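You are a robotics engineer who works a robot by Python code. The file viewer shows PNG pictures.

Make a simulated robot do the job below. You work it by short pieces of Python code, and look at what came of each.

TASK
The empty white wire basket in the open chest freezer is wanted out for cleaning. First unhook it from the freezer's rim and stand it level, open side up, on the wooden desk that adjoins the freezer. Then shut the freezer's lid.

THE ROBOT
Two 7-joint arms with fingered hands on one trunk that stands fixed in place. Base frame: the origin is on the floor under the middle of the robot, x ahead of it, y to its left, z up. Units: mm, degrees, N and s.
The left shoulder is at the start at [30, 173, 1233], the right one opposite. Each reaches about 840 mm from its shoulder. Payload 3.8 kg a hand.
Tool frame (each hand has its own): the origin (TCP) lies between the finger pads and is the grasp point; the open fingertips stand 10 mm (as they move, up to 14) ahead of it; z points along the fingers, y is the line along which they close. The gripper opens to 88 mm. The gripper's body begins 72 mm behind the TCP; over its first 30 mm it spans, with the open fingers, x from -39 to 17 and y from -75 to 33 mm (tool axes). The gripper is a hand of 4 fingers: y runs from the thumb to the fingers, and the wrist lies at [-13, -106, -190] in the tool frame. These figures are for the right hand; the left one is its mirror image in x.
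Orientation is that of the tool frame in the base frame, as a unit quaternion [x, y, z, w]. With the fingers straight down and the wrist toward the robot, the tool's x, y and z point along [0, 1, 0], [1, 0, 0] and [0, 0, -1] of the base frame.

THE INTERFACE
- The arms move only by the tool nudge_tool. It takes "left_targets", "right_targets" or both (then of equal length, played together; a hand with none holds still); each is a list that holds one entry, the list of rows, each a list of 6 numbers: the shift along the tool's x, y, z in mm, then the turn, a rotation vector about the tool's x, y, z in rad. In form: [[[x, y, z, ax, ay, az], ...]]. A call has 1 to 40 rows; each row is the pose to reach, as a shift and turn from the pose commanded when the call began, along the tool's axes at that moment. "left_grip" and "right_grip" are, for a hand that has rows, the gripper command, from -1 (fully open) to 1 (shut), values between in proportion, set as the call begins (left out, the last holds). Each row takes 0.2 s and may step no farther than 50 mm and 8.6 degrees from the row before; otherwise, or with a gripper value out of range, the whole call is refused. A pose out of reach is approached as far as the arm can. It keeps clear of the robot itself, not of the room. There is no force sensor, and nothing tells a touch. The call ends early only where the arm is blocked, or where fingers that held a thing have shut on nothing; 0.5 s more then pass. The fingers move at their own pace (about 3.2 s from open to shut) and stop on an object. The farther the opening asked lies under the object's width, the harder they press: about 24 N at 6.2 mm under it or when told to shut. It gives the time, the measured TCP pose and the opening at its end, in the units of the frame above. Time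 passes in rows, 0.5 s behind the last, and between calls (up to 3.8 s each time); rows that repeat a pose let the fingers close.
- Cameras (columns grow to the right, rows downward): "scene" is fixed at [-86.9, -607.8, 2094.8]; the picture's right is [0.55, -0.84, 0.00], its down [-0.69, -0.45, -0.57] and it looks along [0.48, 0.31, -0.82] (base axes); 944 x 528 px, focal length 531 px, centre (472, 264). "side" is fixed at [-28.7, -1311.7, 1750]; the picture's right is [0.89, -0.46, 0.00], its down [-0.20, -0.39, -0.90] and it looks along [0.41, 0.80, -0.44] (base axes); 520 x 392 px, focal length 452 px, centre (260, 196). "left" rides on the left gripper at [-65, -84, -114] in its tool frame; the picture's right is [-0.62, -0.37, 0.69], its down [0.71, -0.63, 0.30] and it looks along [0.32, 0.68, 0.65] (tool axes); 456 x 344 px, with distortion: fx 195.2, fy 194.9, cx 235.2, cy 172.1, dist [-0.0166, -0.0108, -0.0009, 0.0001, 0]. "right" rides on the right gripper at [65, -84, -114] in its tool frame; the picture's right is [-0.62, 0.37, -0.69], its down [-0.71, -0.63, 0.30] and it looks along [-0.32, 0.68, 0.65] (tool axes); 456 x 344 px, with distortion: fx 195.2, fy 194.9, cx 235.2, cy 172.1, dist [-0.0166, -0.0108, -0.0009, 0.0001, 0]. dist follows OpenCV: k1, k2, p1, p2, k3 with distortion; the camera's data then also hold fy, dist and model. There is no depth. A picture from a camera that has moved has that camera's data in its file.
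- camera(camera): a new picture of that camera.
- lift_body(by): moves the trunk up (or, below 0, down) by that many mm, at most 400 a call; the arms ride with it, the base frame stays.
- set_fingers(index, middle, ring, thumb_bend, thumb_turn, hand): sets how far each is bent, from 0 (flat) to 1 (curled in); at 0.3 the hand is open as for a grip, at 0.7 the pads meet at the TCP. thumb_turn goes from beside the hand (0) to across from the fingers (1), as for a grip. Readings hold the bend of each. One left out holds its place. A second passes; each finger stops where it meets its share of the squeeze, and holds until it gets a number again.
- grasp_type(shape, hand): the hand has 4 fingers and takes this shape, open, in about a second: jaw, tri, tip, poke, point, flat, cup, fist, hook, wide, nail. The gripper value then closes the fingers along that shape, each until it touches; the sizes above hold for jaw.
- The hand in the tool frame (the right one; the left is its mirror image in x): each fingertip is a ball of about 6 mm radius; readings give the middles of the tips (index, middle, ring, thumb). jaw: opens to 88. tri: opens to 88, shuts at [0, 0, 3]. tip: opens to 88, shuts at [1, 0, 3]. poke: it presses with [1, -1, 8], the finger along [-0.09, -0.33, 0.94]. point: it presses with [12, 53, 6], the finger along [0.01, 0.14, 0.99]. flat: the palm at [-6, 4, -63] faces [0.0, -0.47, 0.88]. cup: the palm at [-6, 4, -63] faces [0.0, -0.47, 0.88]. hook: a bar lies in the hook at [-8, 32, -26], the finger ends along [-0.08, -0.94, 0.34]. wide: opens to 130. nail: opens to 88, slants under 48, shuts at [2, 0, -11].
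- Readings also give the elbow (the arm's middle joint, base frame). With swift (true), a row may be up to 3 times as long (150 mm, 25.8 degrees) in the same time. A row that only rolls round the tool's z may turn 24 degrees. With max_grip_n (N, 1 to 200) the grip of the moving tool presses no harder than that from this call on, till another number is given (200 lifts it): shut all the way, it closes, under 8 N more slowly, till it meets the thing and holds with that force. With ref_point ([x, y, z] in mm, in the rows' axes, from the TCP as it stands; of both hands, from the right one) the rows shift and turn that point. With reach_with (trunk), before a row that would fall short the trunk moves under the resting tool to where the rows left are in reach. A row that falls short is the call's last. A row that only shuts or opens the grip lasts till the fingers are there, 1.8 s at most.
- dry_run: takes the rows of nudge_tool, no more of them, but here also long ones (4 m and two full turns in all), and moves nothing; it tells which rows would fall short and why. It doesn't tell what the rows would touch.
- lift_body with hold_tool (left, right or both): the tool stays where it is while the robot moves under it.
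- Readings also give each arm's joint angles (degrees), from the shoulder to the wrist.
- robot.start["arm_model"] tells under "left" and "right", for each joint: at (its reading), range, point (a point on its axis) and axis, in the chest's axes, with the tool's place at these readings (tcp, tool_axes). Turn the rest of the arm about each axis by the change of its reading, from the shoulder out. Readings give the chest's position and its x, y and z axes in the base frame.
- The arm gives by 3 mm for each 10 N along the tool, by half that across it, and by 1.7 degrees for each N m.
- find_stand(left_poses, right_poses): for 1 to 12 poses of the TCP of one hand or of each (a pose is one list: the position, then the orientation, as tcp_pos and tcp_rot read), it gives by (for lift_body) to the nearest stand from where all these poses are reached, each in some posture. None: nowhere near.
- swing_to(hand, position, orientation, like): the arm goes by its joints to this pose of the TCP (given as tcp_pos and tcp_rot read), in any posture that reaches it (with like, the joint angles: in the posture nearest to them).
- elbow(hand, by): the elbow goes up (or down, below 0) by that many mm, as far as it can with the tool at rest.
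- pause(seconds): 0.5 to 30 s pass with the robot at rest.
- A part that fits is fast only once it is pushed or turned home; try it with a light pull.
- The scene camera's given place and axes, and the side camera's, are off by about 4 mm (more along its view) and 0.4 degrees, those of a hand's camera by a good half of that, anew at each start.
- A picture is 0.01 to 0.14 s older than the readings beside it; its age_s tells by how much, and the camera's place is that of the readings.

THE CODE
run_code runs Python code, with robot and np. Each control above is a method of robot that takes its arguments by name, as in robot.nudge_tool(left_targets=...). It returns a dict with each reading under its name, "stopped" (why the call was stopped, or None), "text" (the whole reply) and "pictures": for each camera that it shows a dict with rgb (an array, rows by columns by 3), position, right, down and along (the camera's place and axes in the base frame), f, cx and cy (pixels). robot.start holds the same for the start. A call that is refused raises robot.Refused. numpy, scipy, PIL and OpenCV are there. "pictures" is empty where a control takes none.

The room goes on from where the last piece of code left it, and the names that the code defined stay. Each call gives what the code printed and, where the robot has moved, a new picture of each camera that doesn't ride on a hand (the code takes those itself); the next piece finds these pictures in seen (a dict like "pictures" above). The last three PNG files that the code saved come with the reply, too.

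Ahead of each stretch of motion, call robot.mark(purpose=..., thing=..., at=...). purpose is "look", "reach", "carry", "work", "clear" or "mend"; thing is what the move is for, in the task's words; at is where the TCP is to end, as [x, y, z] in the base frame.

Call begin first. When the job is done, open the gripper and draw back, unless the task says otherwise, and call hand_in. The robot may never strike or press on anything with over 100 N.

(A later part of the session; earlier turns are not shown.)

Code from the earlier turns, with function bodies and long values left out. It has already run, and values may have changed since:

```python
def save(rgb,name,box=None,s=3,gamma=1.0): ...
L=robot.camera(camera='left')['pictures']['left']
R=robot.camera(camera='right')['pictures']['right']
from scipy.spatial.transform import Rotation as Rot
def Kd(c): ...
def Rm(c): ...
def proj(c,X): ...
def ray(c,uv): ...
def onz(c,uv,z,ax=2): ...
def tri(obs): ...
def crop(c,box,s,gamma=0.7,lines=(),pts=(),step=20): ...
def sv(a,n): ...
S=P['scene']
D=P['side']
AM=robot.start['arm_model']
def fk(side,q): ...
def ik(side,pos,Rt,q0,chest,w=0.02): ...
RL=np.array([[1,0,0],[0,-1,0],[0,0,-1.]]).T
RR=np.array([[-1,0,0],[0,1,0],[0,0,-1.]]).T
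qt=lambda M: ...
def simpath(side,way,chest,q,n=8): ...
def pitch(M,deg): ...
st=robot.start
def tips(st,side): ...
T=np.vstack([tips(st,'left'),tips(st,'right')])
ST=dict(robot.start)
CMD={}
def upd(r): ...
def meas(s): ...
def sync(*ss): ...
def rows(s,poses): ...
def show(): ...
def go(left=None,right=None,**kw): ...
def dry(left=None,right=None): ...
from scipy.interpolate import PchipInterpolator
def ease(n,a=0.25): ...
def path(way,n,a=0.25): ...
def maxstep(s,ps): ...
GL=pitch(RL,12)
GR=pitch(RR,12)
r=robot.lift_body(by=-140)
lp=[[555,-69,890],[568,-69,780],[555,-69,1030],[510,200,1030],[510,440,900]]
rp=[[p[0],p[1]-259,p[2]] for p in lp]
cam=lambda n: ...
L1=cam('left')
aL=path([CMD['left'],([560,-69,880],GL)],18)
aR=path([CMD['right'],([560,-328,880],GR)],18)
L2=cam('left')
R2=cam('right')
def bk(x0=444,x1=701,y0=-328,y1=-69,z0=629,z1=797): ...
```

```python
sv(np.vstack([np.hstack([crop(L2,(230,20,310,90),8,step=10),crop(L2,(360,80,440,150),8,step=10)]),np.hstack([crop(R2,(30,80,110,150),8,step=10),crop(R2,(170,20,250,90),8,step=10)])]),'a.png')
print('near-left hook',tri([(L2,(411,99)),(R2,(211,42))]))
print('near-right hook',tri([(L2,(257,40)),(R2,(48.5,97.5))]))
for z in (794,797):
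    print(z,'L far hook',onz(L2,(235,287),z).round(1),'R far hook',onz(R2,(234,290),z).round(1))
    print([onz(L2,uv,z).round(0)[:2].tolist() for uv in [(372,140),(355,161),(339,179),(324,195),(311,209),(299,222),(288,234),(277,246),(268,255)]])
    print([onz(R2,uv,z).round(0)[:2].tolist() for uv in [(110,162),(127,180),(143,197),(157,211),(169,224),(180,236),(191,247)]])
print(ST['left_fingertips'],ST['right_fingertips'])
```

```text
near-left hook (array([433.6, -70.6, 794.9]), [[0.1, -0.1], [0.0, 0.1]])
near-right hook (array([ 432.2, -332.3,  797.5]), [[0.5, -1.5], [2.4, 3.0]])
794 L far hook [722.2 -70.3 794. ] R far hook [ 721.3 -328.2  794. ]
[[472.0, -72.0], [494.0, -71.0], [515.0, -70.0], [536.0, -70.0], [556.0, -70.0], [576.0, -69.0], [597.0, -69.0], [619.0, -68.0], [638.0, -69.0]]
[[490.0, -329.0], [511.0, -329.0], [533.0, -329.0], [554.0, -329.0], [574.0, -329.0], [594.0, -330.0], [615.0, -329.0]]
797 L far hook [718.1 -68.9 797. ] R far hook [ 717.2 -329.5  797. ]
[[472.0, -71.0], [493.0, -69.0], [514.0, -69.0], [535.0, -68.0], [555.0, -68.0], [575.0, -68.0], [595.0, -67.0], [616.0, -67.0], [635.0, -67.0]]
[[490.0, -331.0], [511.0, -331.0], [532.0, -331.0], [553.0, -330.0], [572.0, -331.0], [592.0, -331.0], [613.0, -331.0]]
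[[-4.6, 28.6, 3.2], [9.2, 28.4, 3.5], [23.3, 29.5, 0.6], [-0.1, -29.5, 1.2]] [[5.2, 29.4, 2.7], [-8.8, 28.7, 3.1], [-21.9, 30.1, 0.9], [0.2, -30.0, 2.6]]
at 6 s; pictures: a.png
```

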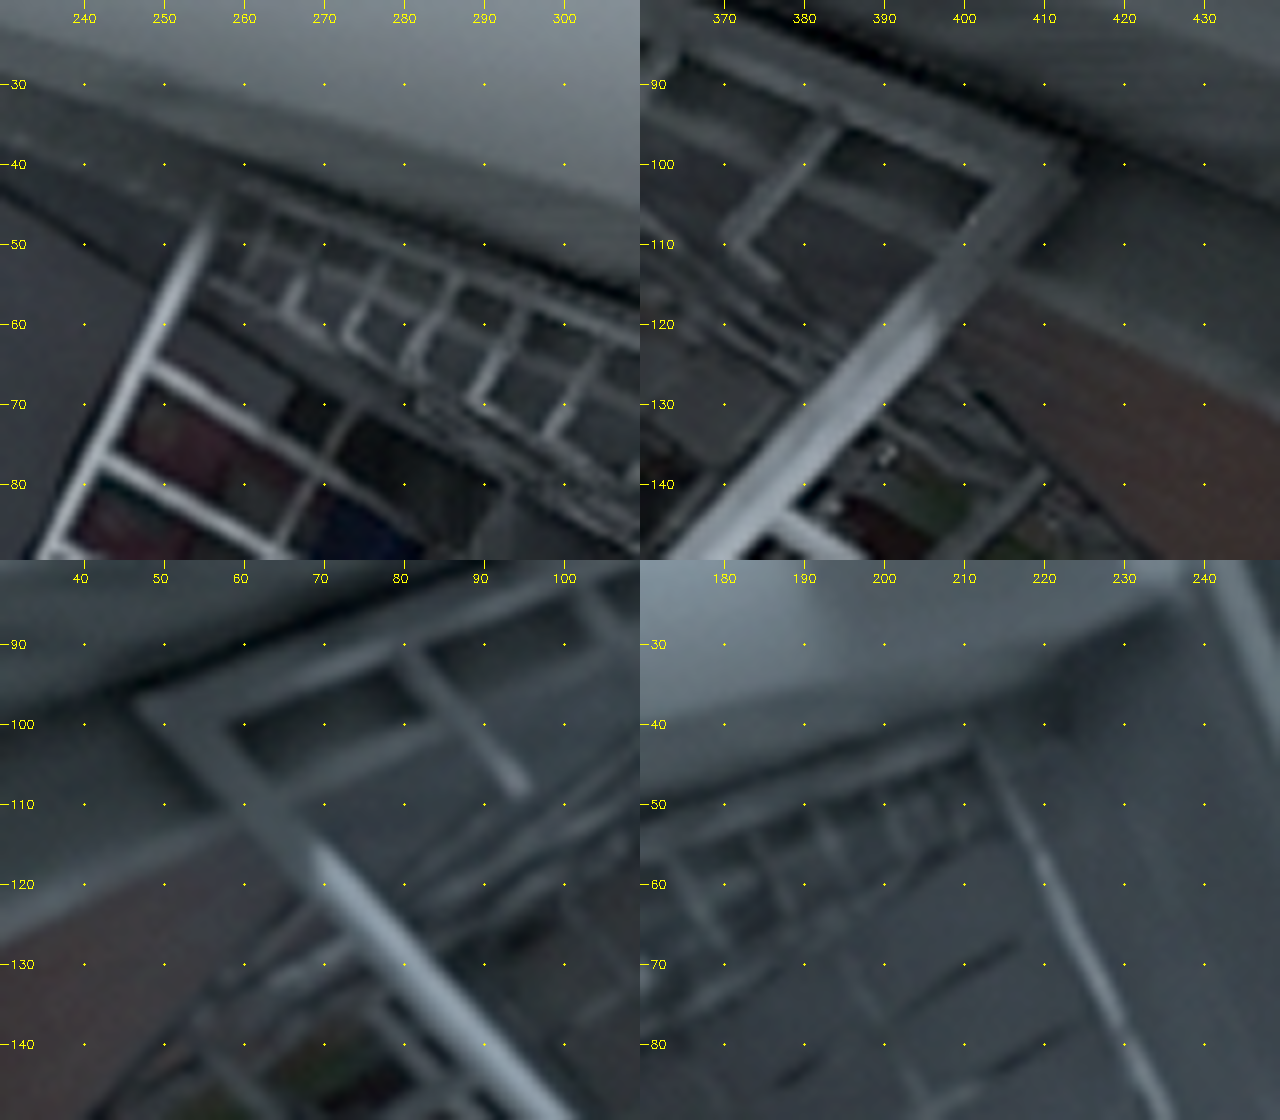

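```python
gl=np.array([568,-69.5,782.]);gr=np.array([568,-330,783.])
robot.mark(purpose='reach',thing='white wire basket',at=gl.tolist())
go(path([CMD['left'],(gl,GL)],6,0.35),path([CMD['right'],(gr,GR)],6,0.35))
L3=cam('left');R3=cam('right')
B0=bk(451,699,-329.5,-70,629,795.5)
ok=ST['stopped'] is None and all(np.linalg.norm(meas(s)[0]-CMD[s][0])<4 for s in CMD)
if ok:
    go([CMD['left']],[CMD['right']],left_grip=1,right_grip=1)
print(ST['left_fingertips'],ST['right_fingertips'],ST['left_bend'],ST['right_bend'])
L4=cam('left');R4=cam('right')
sv(crop(L4,(100,40,456,344),3),'a.png');sv(crop(R4,(0,40,356,344),3),'b.png')
```

```text
left [568.3 -69.4 780.8] err [ 0.3  0.1 -1.2] [0.1 0.4 0.1] gap 45.6 q [8.1, 77.9, 30.7, 71.7, -28.6, 25.8, -73.8] elb [350.4, 210.4, 1121.7]
right [ 569.7 -329.8  781.1] err [ 1.7  0.2 -1.9] [ 0.1 -0.  -0.1] gap 45.6 q [34.5, 68.1, 11.8, 52.1, 10.5, 60.9, -131.0] elb [291.7, -362.3, 1116.4]
t 8.1 chest [0.6, -0.6, 1094.6] stopped None
left [568.3 -67.7 780.8] err [ 0.3  1.8 -1.2] [-0.   0.4 -0. ] gap 0.1 q [8.1, 77.9, 30.7, 71.7, -28.6, 25.9, -73.8] elb [350.4, 210.4, 1121.7]
right [ 569.  -328.1  779.8] err [ 1.   1.9 -3.2] [0.3 0.1 0.1] gap 0.0 q [34.5, 68.2, 11.9, 52.1, 10.5, 61.1, -131.0] elb [291.5, -362.0, 1116.3]
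t 10.7 chest [0.7, -0.6, 1094.5] stopped None
[[-4.8, 5.9, 4.3], [8.1, 5.9, 3.4], [23.0, 5.6, 0.5], [0.1, -4.4, 2.2]] [[5.2, 2.9, 4.0], [-7.2, 4.5, 3.7], [-23.5, 3.3, -0.3], [-0.2, -7.2, 1.9]] [0.69, 0.7, 0.7, 0.7, 1.0] [0.7, 0.71, 0.71, 0.68, 1.0]
at 11 s; pictures: scene, side, a.png, b.png
```

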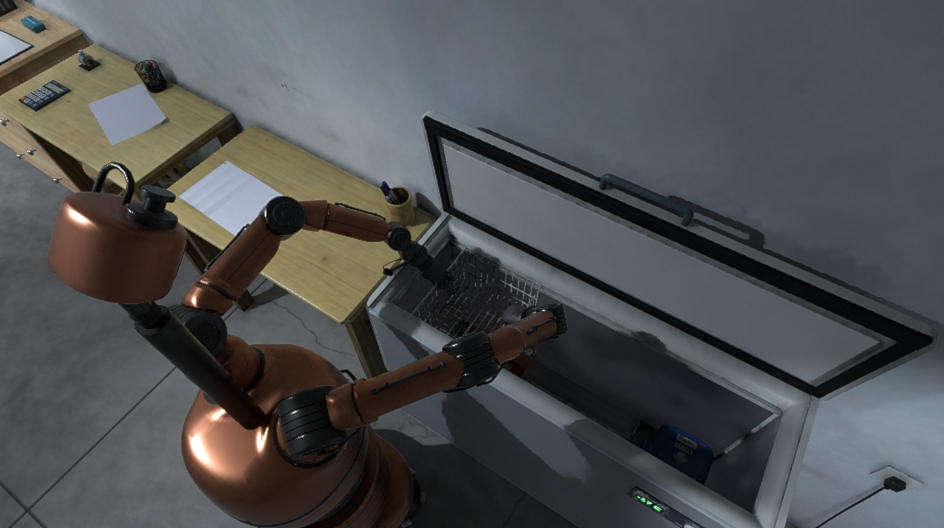

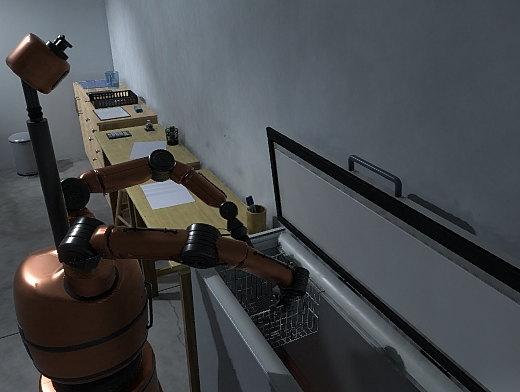

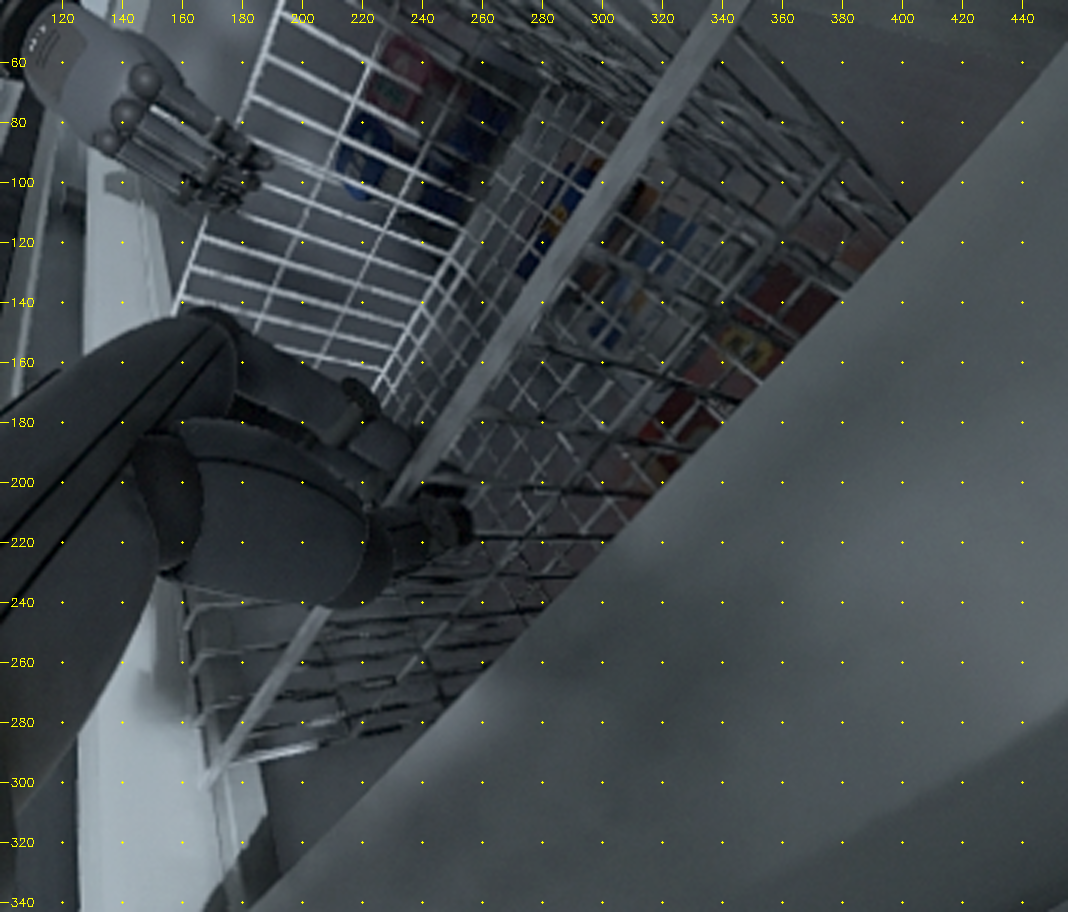

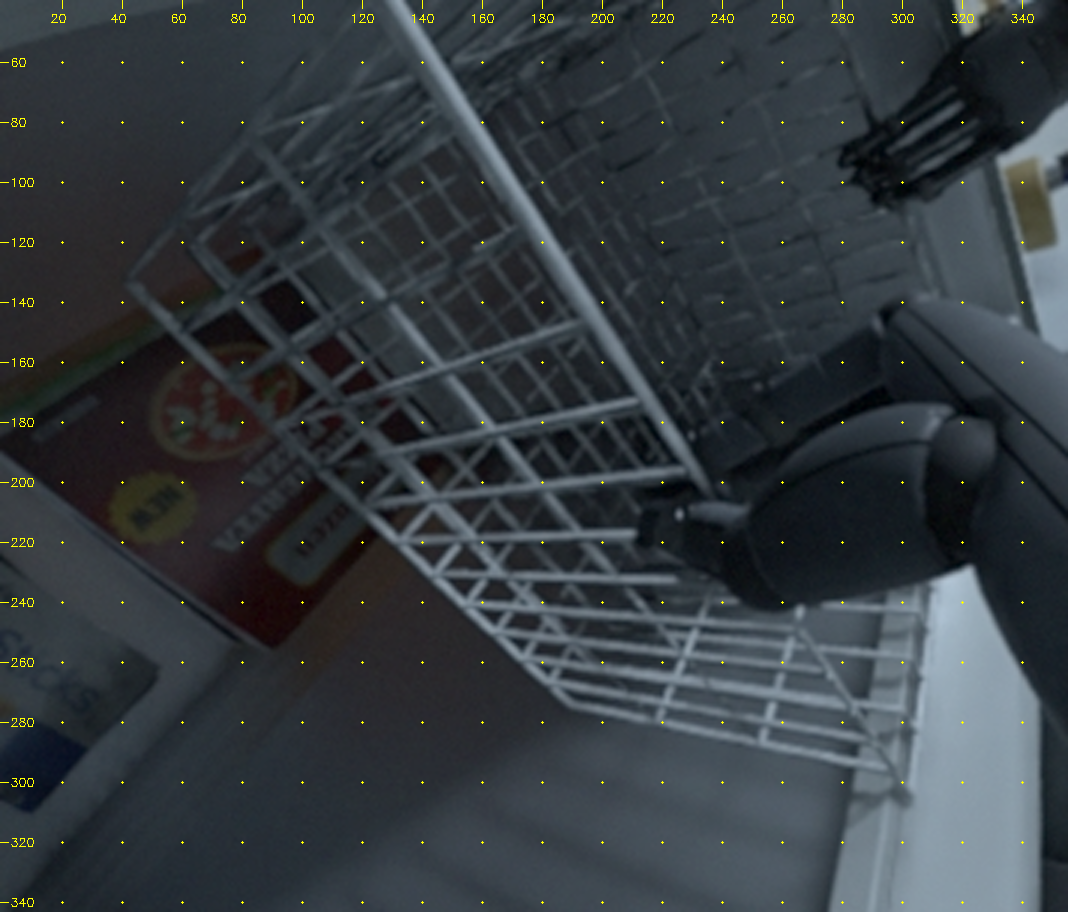

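```python
def both(way,n,a=0.3):
    # way: list of (shift from grasp, extra pitch)
    return (path([CMD['left']]+[(gl+d,pitch(GL,t)) for d,t in way],n,a),path([CMD['right']]+[(gr+d,pitch(GR,t)) for d,t in way],n,a))
robot.mark(purpose='carry',thing='white wire basket',at=[510,440,903])
go(*both([([0,0,70],0)],6))
L5=cam('left');R5=cam('right')
sh=lambda B,d:[np.array(l)+d for l in B]
sv(crop(L5,(100,0,456,344),3,lines=sh(B0,[0,0,70])),'a.png');sv(crop(R5,(0,0,356,344),3,lines=sh(B0,[0,0,70])),'b.png')
sv(crop(cam('side'),(180,190,340,370),6,lines=sh(B0,[0,0,70])),'c.png')
print(ST['left_fingertips'],ST['right_fingertips'])
```

```text
left [568.7 -68.8 850. ] err [ 0.7  0.7 -2. ] [-0.   0.4 -0. ] gap 0.1 q [6.5, 69.3, 31.9, 76.0, -26.7, 29.5, -70.2] elb [344.2, 221.3, 1167.7]
right [ 568.9 -329.   848.8] err [ 0.9  1.  -4.2] [0.3 0.1 0.3] gap 0.0 q [33.2, 59.2, 12.6, 57.7, 10.5, 63.7, -127.3] elb [282.0, -360.5, 1169.8]
t 12.4 chest [1.0, -0.8, 1094.5] stopped None
[[-4.8, 5.9, 4.3], [8.1, 5.9, 3.4], [23.0, 5.6, 0.5], [0.1, -4.4, 2.2]] [[5.2, 2.9, 4.0], [-7.2, 4.5, 3.7], [-23.5, 3.3, -0.3], [-0.2, -7.2, 1.9]]
at 12 s; pictures: scene, side, a.png, b.png, c.png
```

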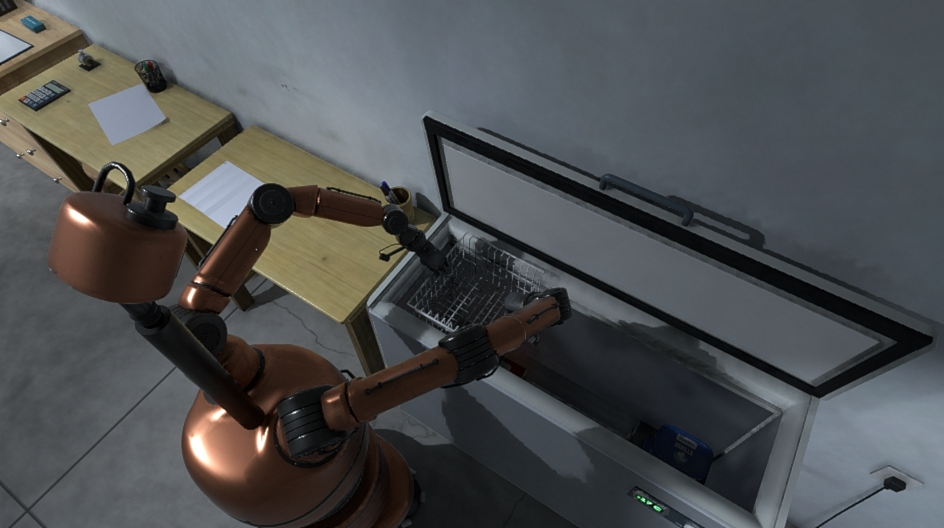

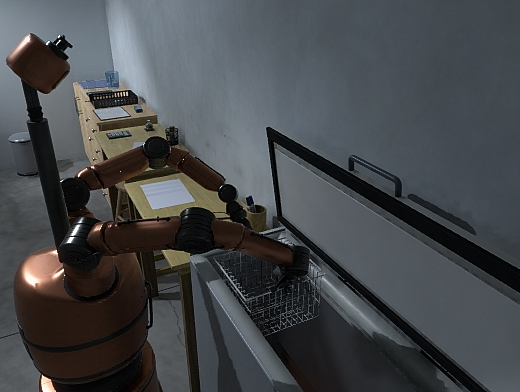

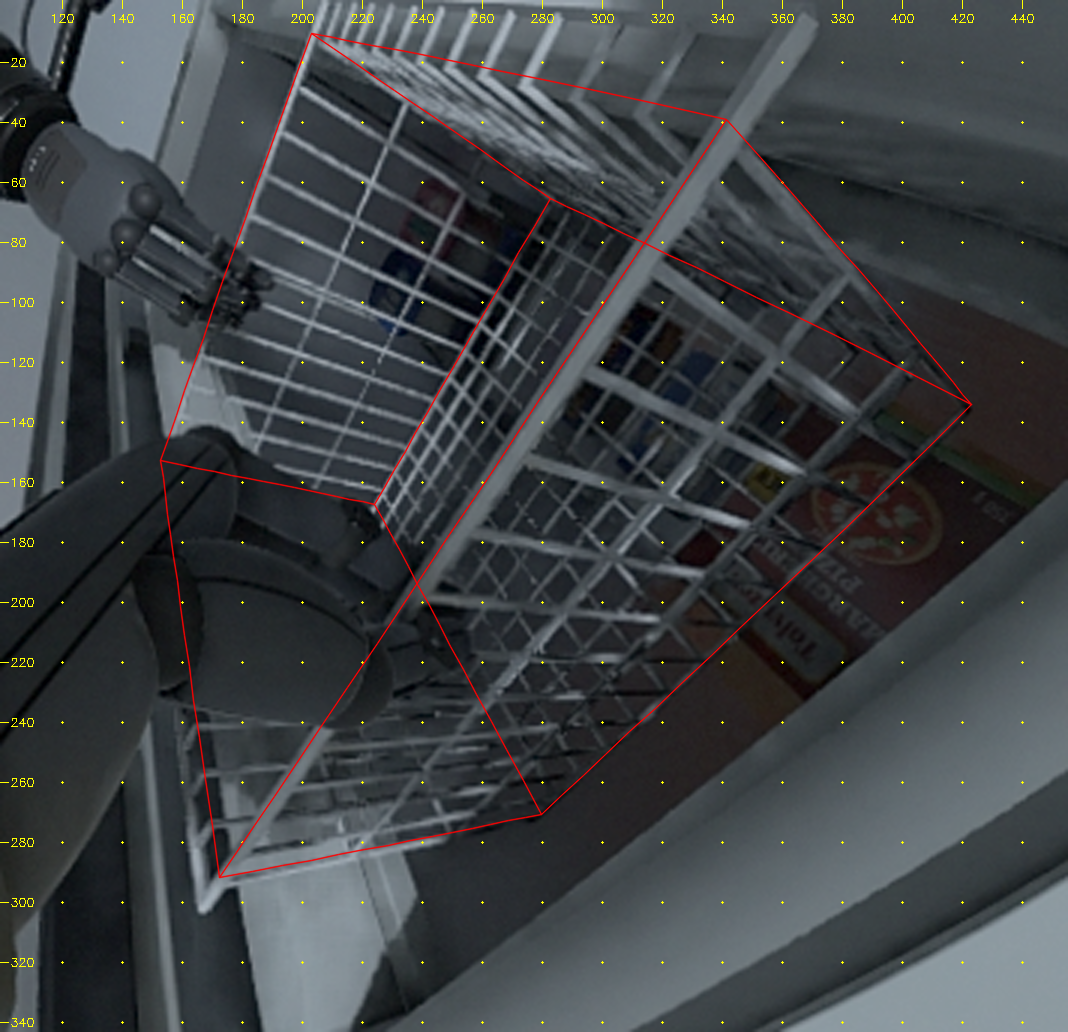

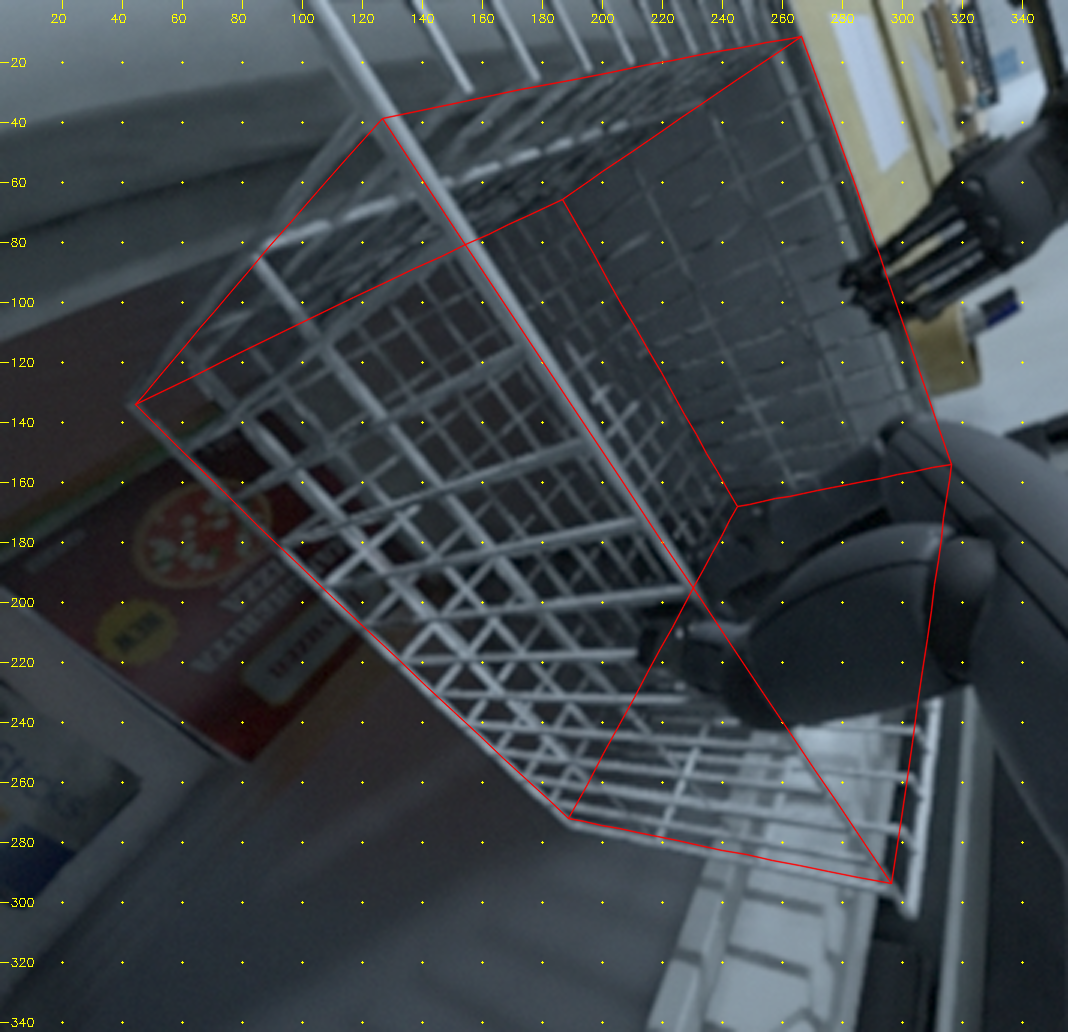

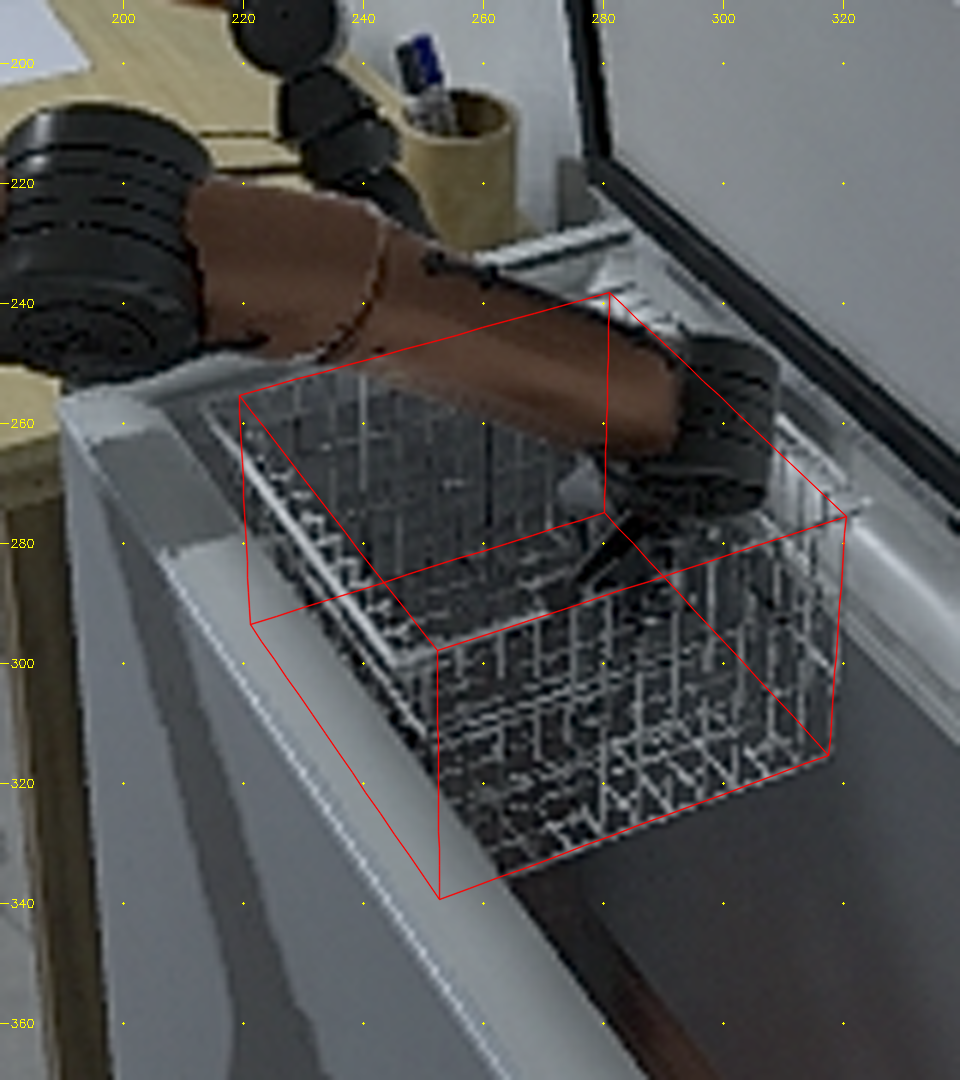

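```python
way=[([-4,0,170],0),([-12,0,215],0),([-38,20,254],0),([-62,110,264],0),([-65,370,258],0),([-65,485,215],0),([-65,510,143],0)]
a,b=both(way,30,0.25)
print(maxstep('left',a));print(np.array([p-gl for p,_ in a]).round().tolist())
t=robot.dry_run(left_targets=rows('left',a),right_targets=rows('right',b))['text'];print(t)
if t.startswith('every row'):
    robot.mark(purpose='carry',thing='white wire basket',at=[503,440,903])
    go(a,b)
    L6=cam('left');R6=cam('right');d=[-65,510,143]
    desk=[[[330,103,750],[790,103,750],[790,945,750],[330,945,750],[330,103,750]]]
    sv(crop(L6,(0,0,456,344),3,lines=sh(B0,d)+desk),'a.png');sv(crop(R6,(0,0,456,344),3,lines=sh(B0,d)+desk),'b.png')
    sv(crop(L1,(200,100,456,344),5,lines=desk),'c.png')
```

```text
(np.float64(37.3), np.float64(0.0))
[[-0.0, 0.0, 72.0], [-0.0, 0.0, 79.0], [-0.0, 0.0, 90.0], [-1.0, 0.0, 106.0], [-1.0, 0.0, 126.0], [-3.0, 0.0, 150.0], [-5.0, 0.0, 179.0], [-11.0, 0.0, 212.0], [-27.0, 8.0, 242.0], [-42.0, 27.0, 256.0], [-53.0, 58.0, 261.0], [-61.0, 94.0, 264.0], [-62.0, 127.0, 264.0], [-63.0, 161.0, 264.0], [-64.0, 194.0, 263.0], [-64.0, 228.0, 263.0], [-65.0, 262.0, 262.0], [-65.0, 295.0, 261.0], [-65.0, 328.0, 260.0], [-65.0, 361.0, 258.0], [-65.0, 394.0, 255.0], [-65.0, 431.0, 245.0], [-65.0, 463.0, 231.0], [-65.0, 483.0, 217.0], [-65.0, 494.0, 201.0], [-65.0, 502.0, 182.0], [-65.0, 507.0, 166.0], [-65.0, 509.0, 153.0], [-65.0, 510.0, 146.0], [-65.0, 510.0, 143.0]]
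every row is in reach
left fingertips at the last pose, as now bent (base frame): [[499.0, 436.0, 919.0], [512.0, 435.0, 923.0], [526.0, 435.0, 929.0], [504.0, 446.0, 922.0]]
right fingertips at the last pose, as now bent (base frame): [[498.0, 183.0, 920.0], [511.0, 184.0, 923.0], [525.0, 184.0, 930.0], [503.0, 173.0, 923.0]]
left [503.4 440.6 922.9] err [ 0.4  0.1 -2.1] [-0.2  0.5 -0.1] gap 0.1 q [56.3, 55.2, 44.2, 55.1, -15.4, 79.2, -120.2] elb [204.8, 434.5, 1172.0]
right [502.9 182.3 924.5] err [-0.1  2.3 -1.5] [0.2 0.1 0.1] gap 0.0 q [-20.2, 58.3, 12.5, 83.7, 3.2, 22.2, -73.3] elb [304.2, -116.6, 1262.1]
t 18.9 chest [0.9, -0.1, 1094.7] stopped None
at 19 s; pictures: scene, side, a.png, b.png, c.png
```

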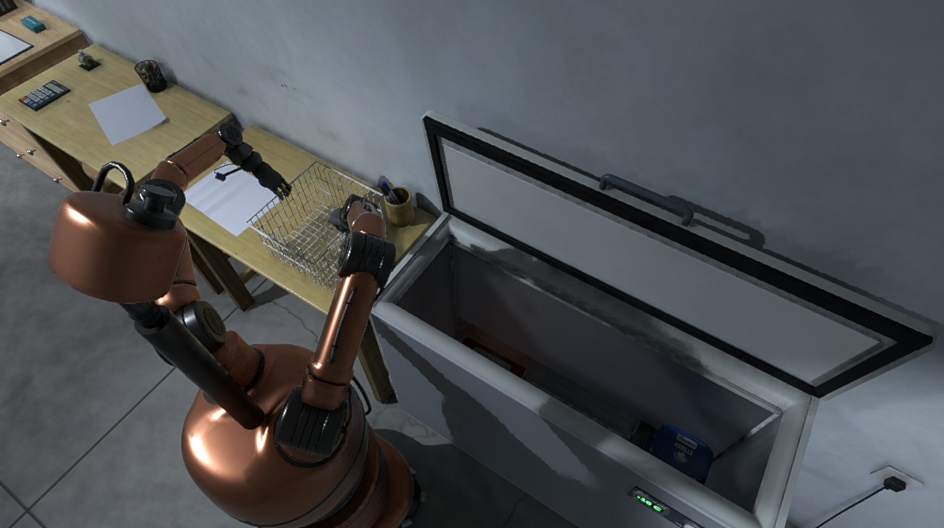

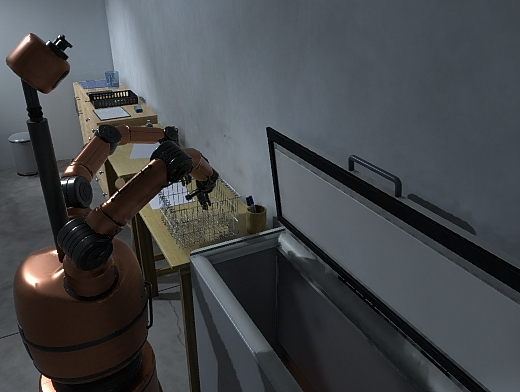

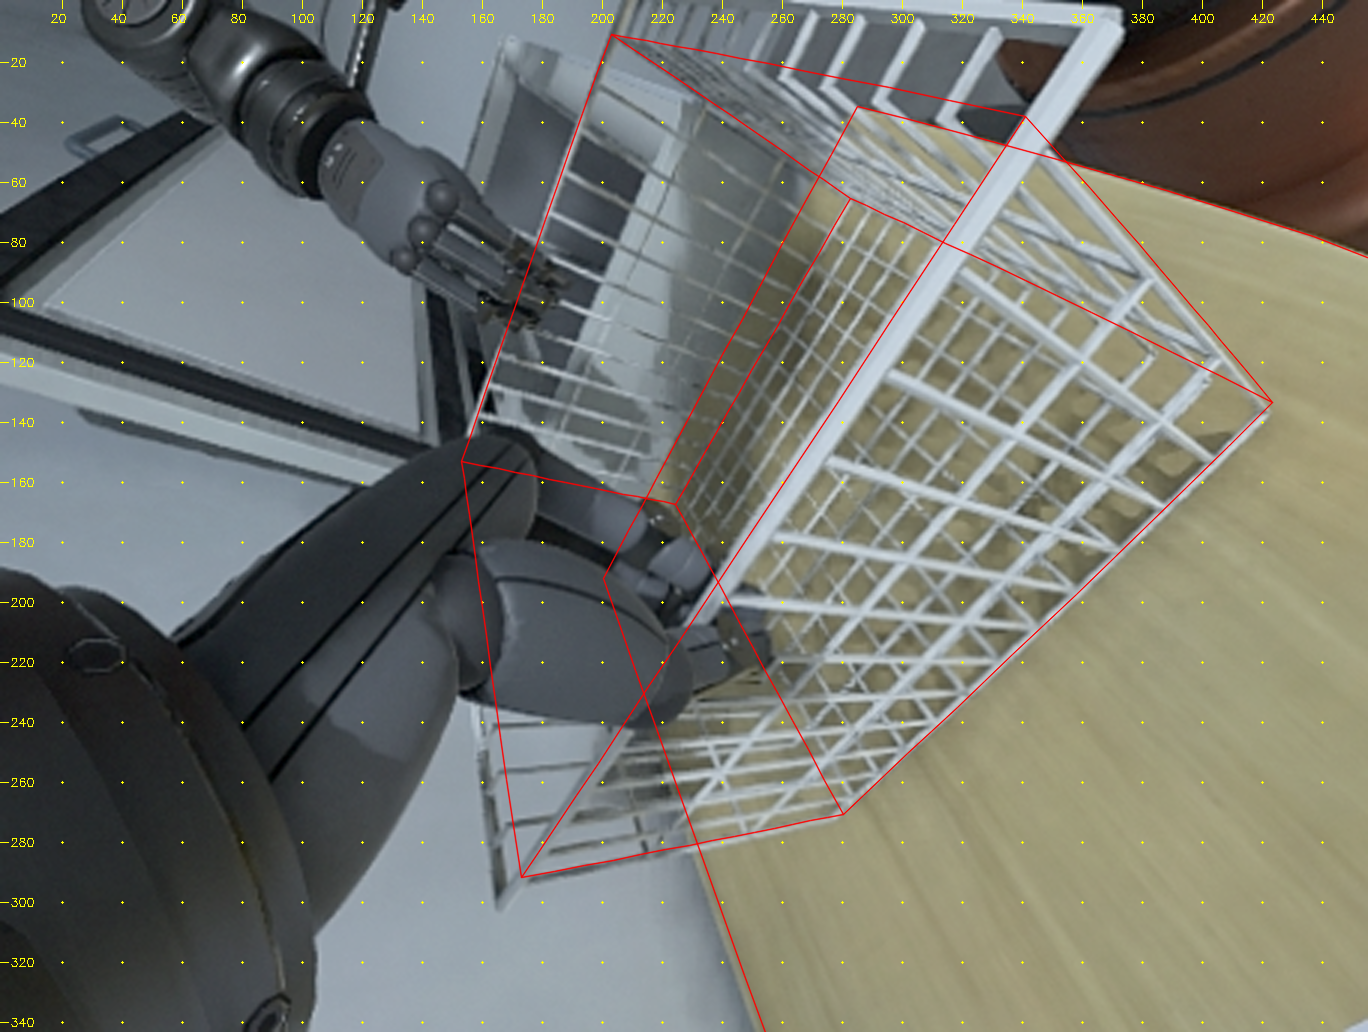

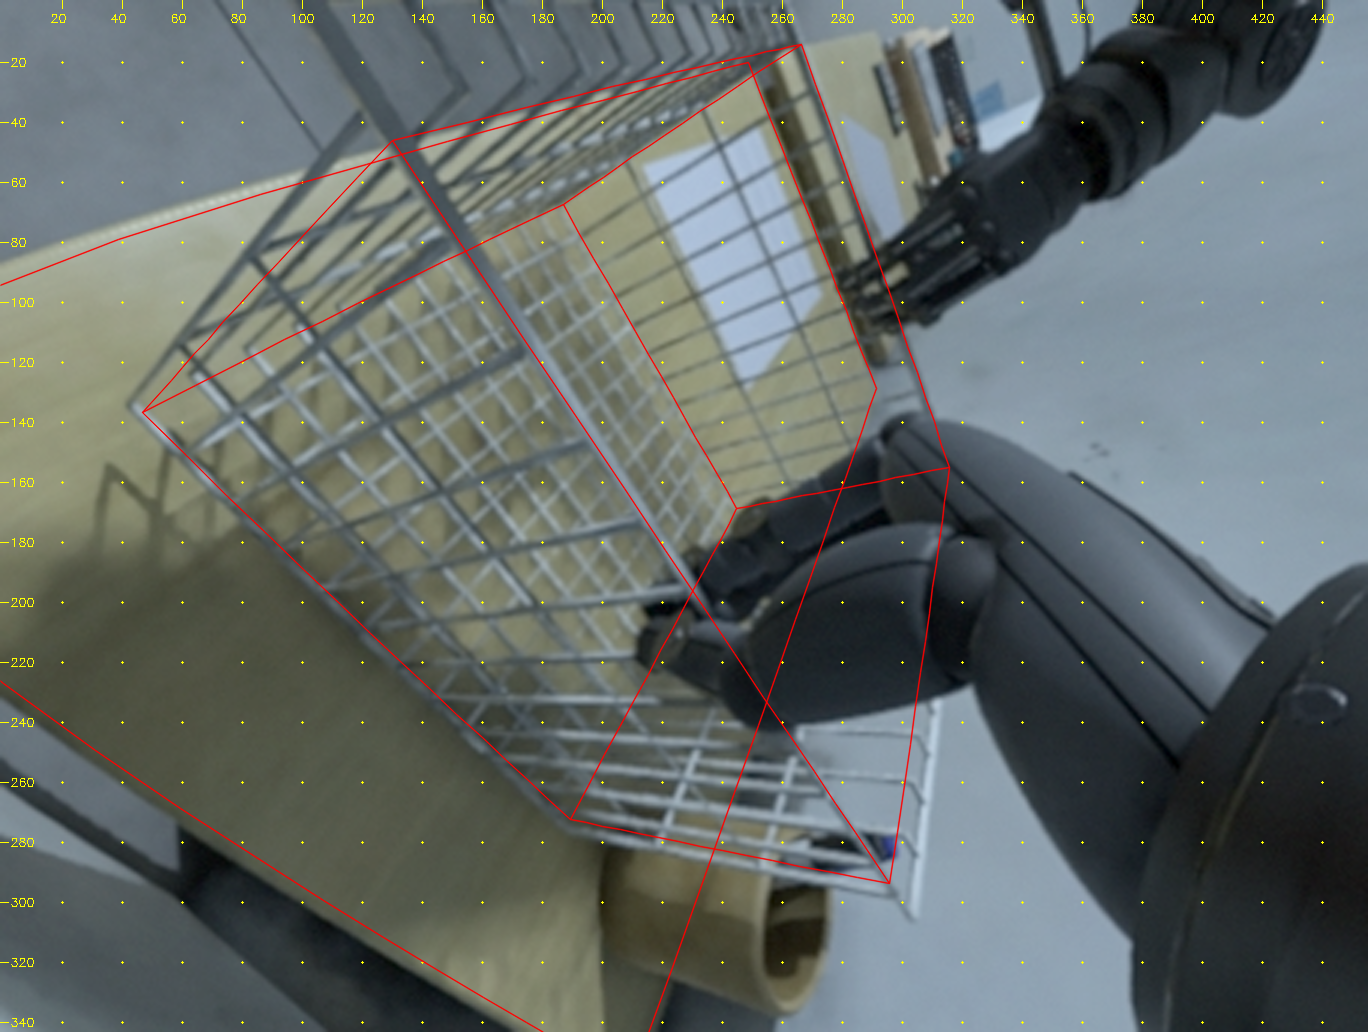

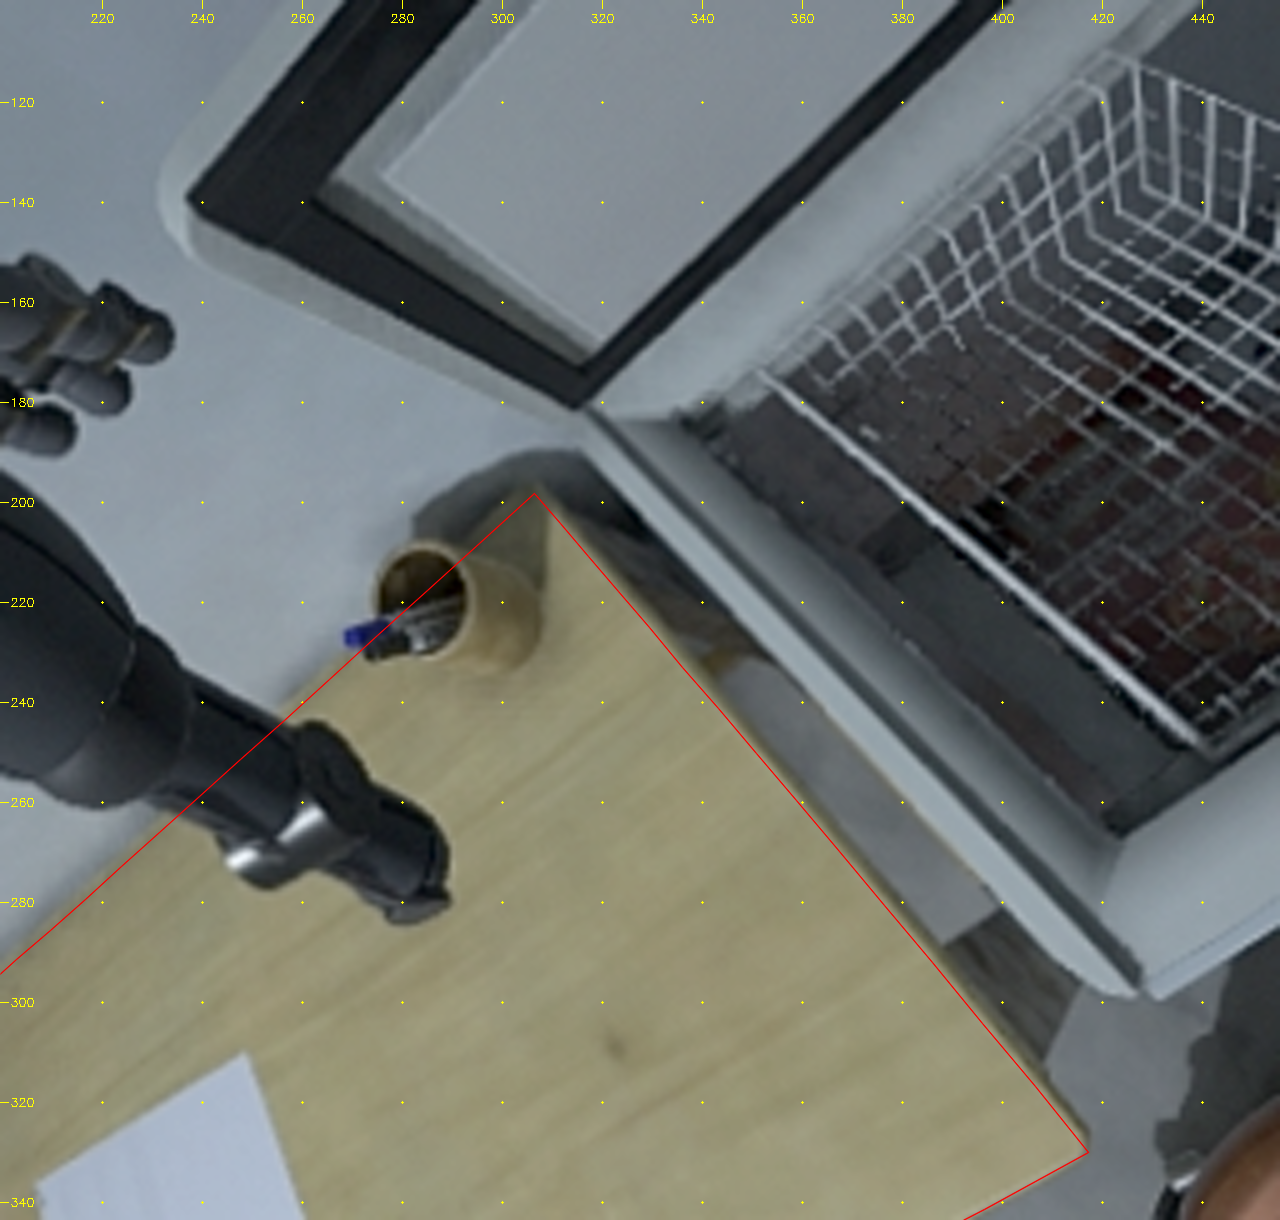

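```python
t1=tri([(L1,(248.5,310)),(R6,(248.5,130))]);t2=tri([(L1,(417.5,329)),(L6,(284.5,35))]);print(t1,t2)
zd=(t1[0][2]+t2[0][2])/2;print(zd)
if abs(zd-750)<6:
    dz=zd-629-1
    go(*both([([-65,510,dz],0)],5,0.35))
    L7=cam('left');R7=cam('right');d=[-65,510,dz]
    sv(crop(L7,(200,0,456,344),4),'a.png');sv(crop(R7,(0,0,256,344),4),'b.png')
    sv(crop(cam('scene'),(400,90,500,250),7),'c.png')
```

```text
(array([596.6, 584.6, 747.3]), [[-0.0, 0.3], [0.0, 0.4]]) (array([330.9, 100.9, 749.6]), [[0.1, 0.2], [-0.1, 0.2]])
748.45
left [503.3 440.4 906. ] err [ 0.3 -0.1  5.5] [-0.1 -0.1 -0.1] gap 0.1 q [56.5, 56.9, 43.7, 55.1, -15.7, 77.5, -121.4] elb [208.1, 438.8, 1160.8]
right [502.9 181.3 906.3] err [-0.1  1.3  4.8] [ 0.7 -0.4  0.1] gap 0.0 q [-19.2, 60.4, 13.0, 83.9, 2.7, 19.7, -74.4] elb [306.2, -120.0, 1250.7]
t 20.2 chest [-0.4, -0.9, 1094.3] stopped None
at 20 s; pictures: scene, side, a.png, b.png, c.png
```

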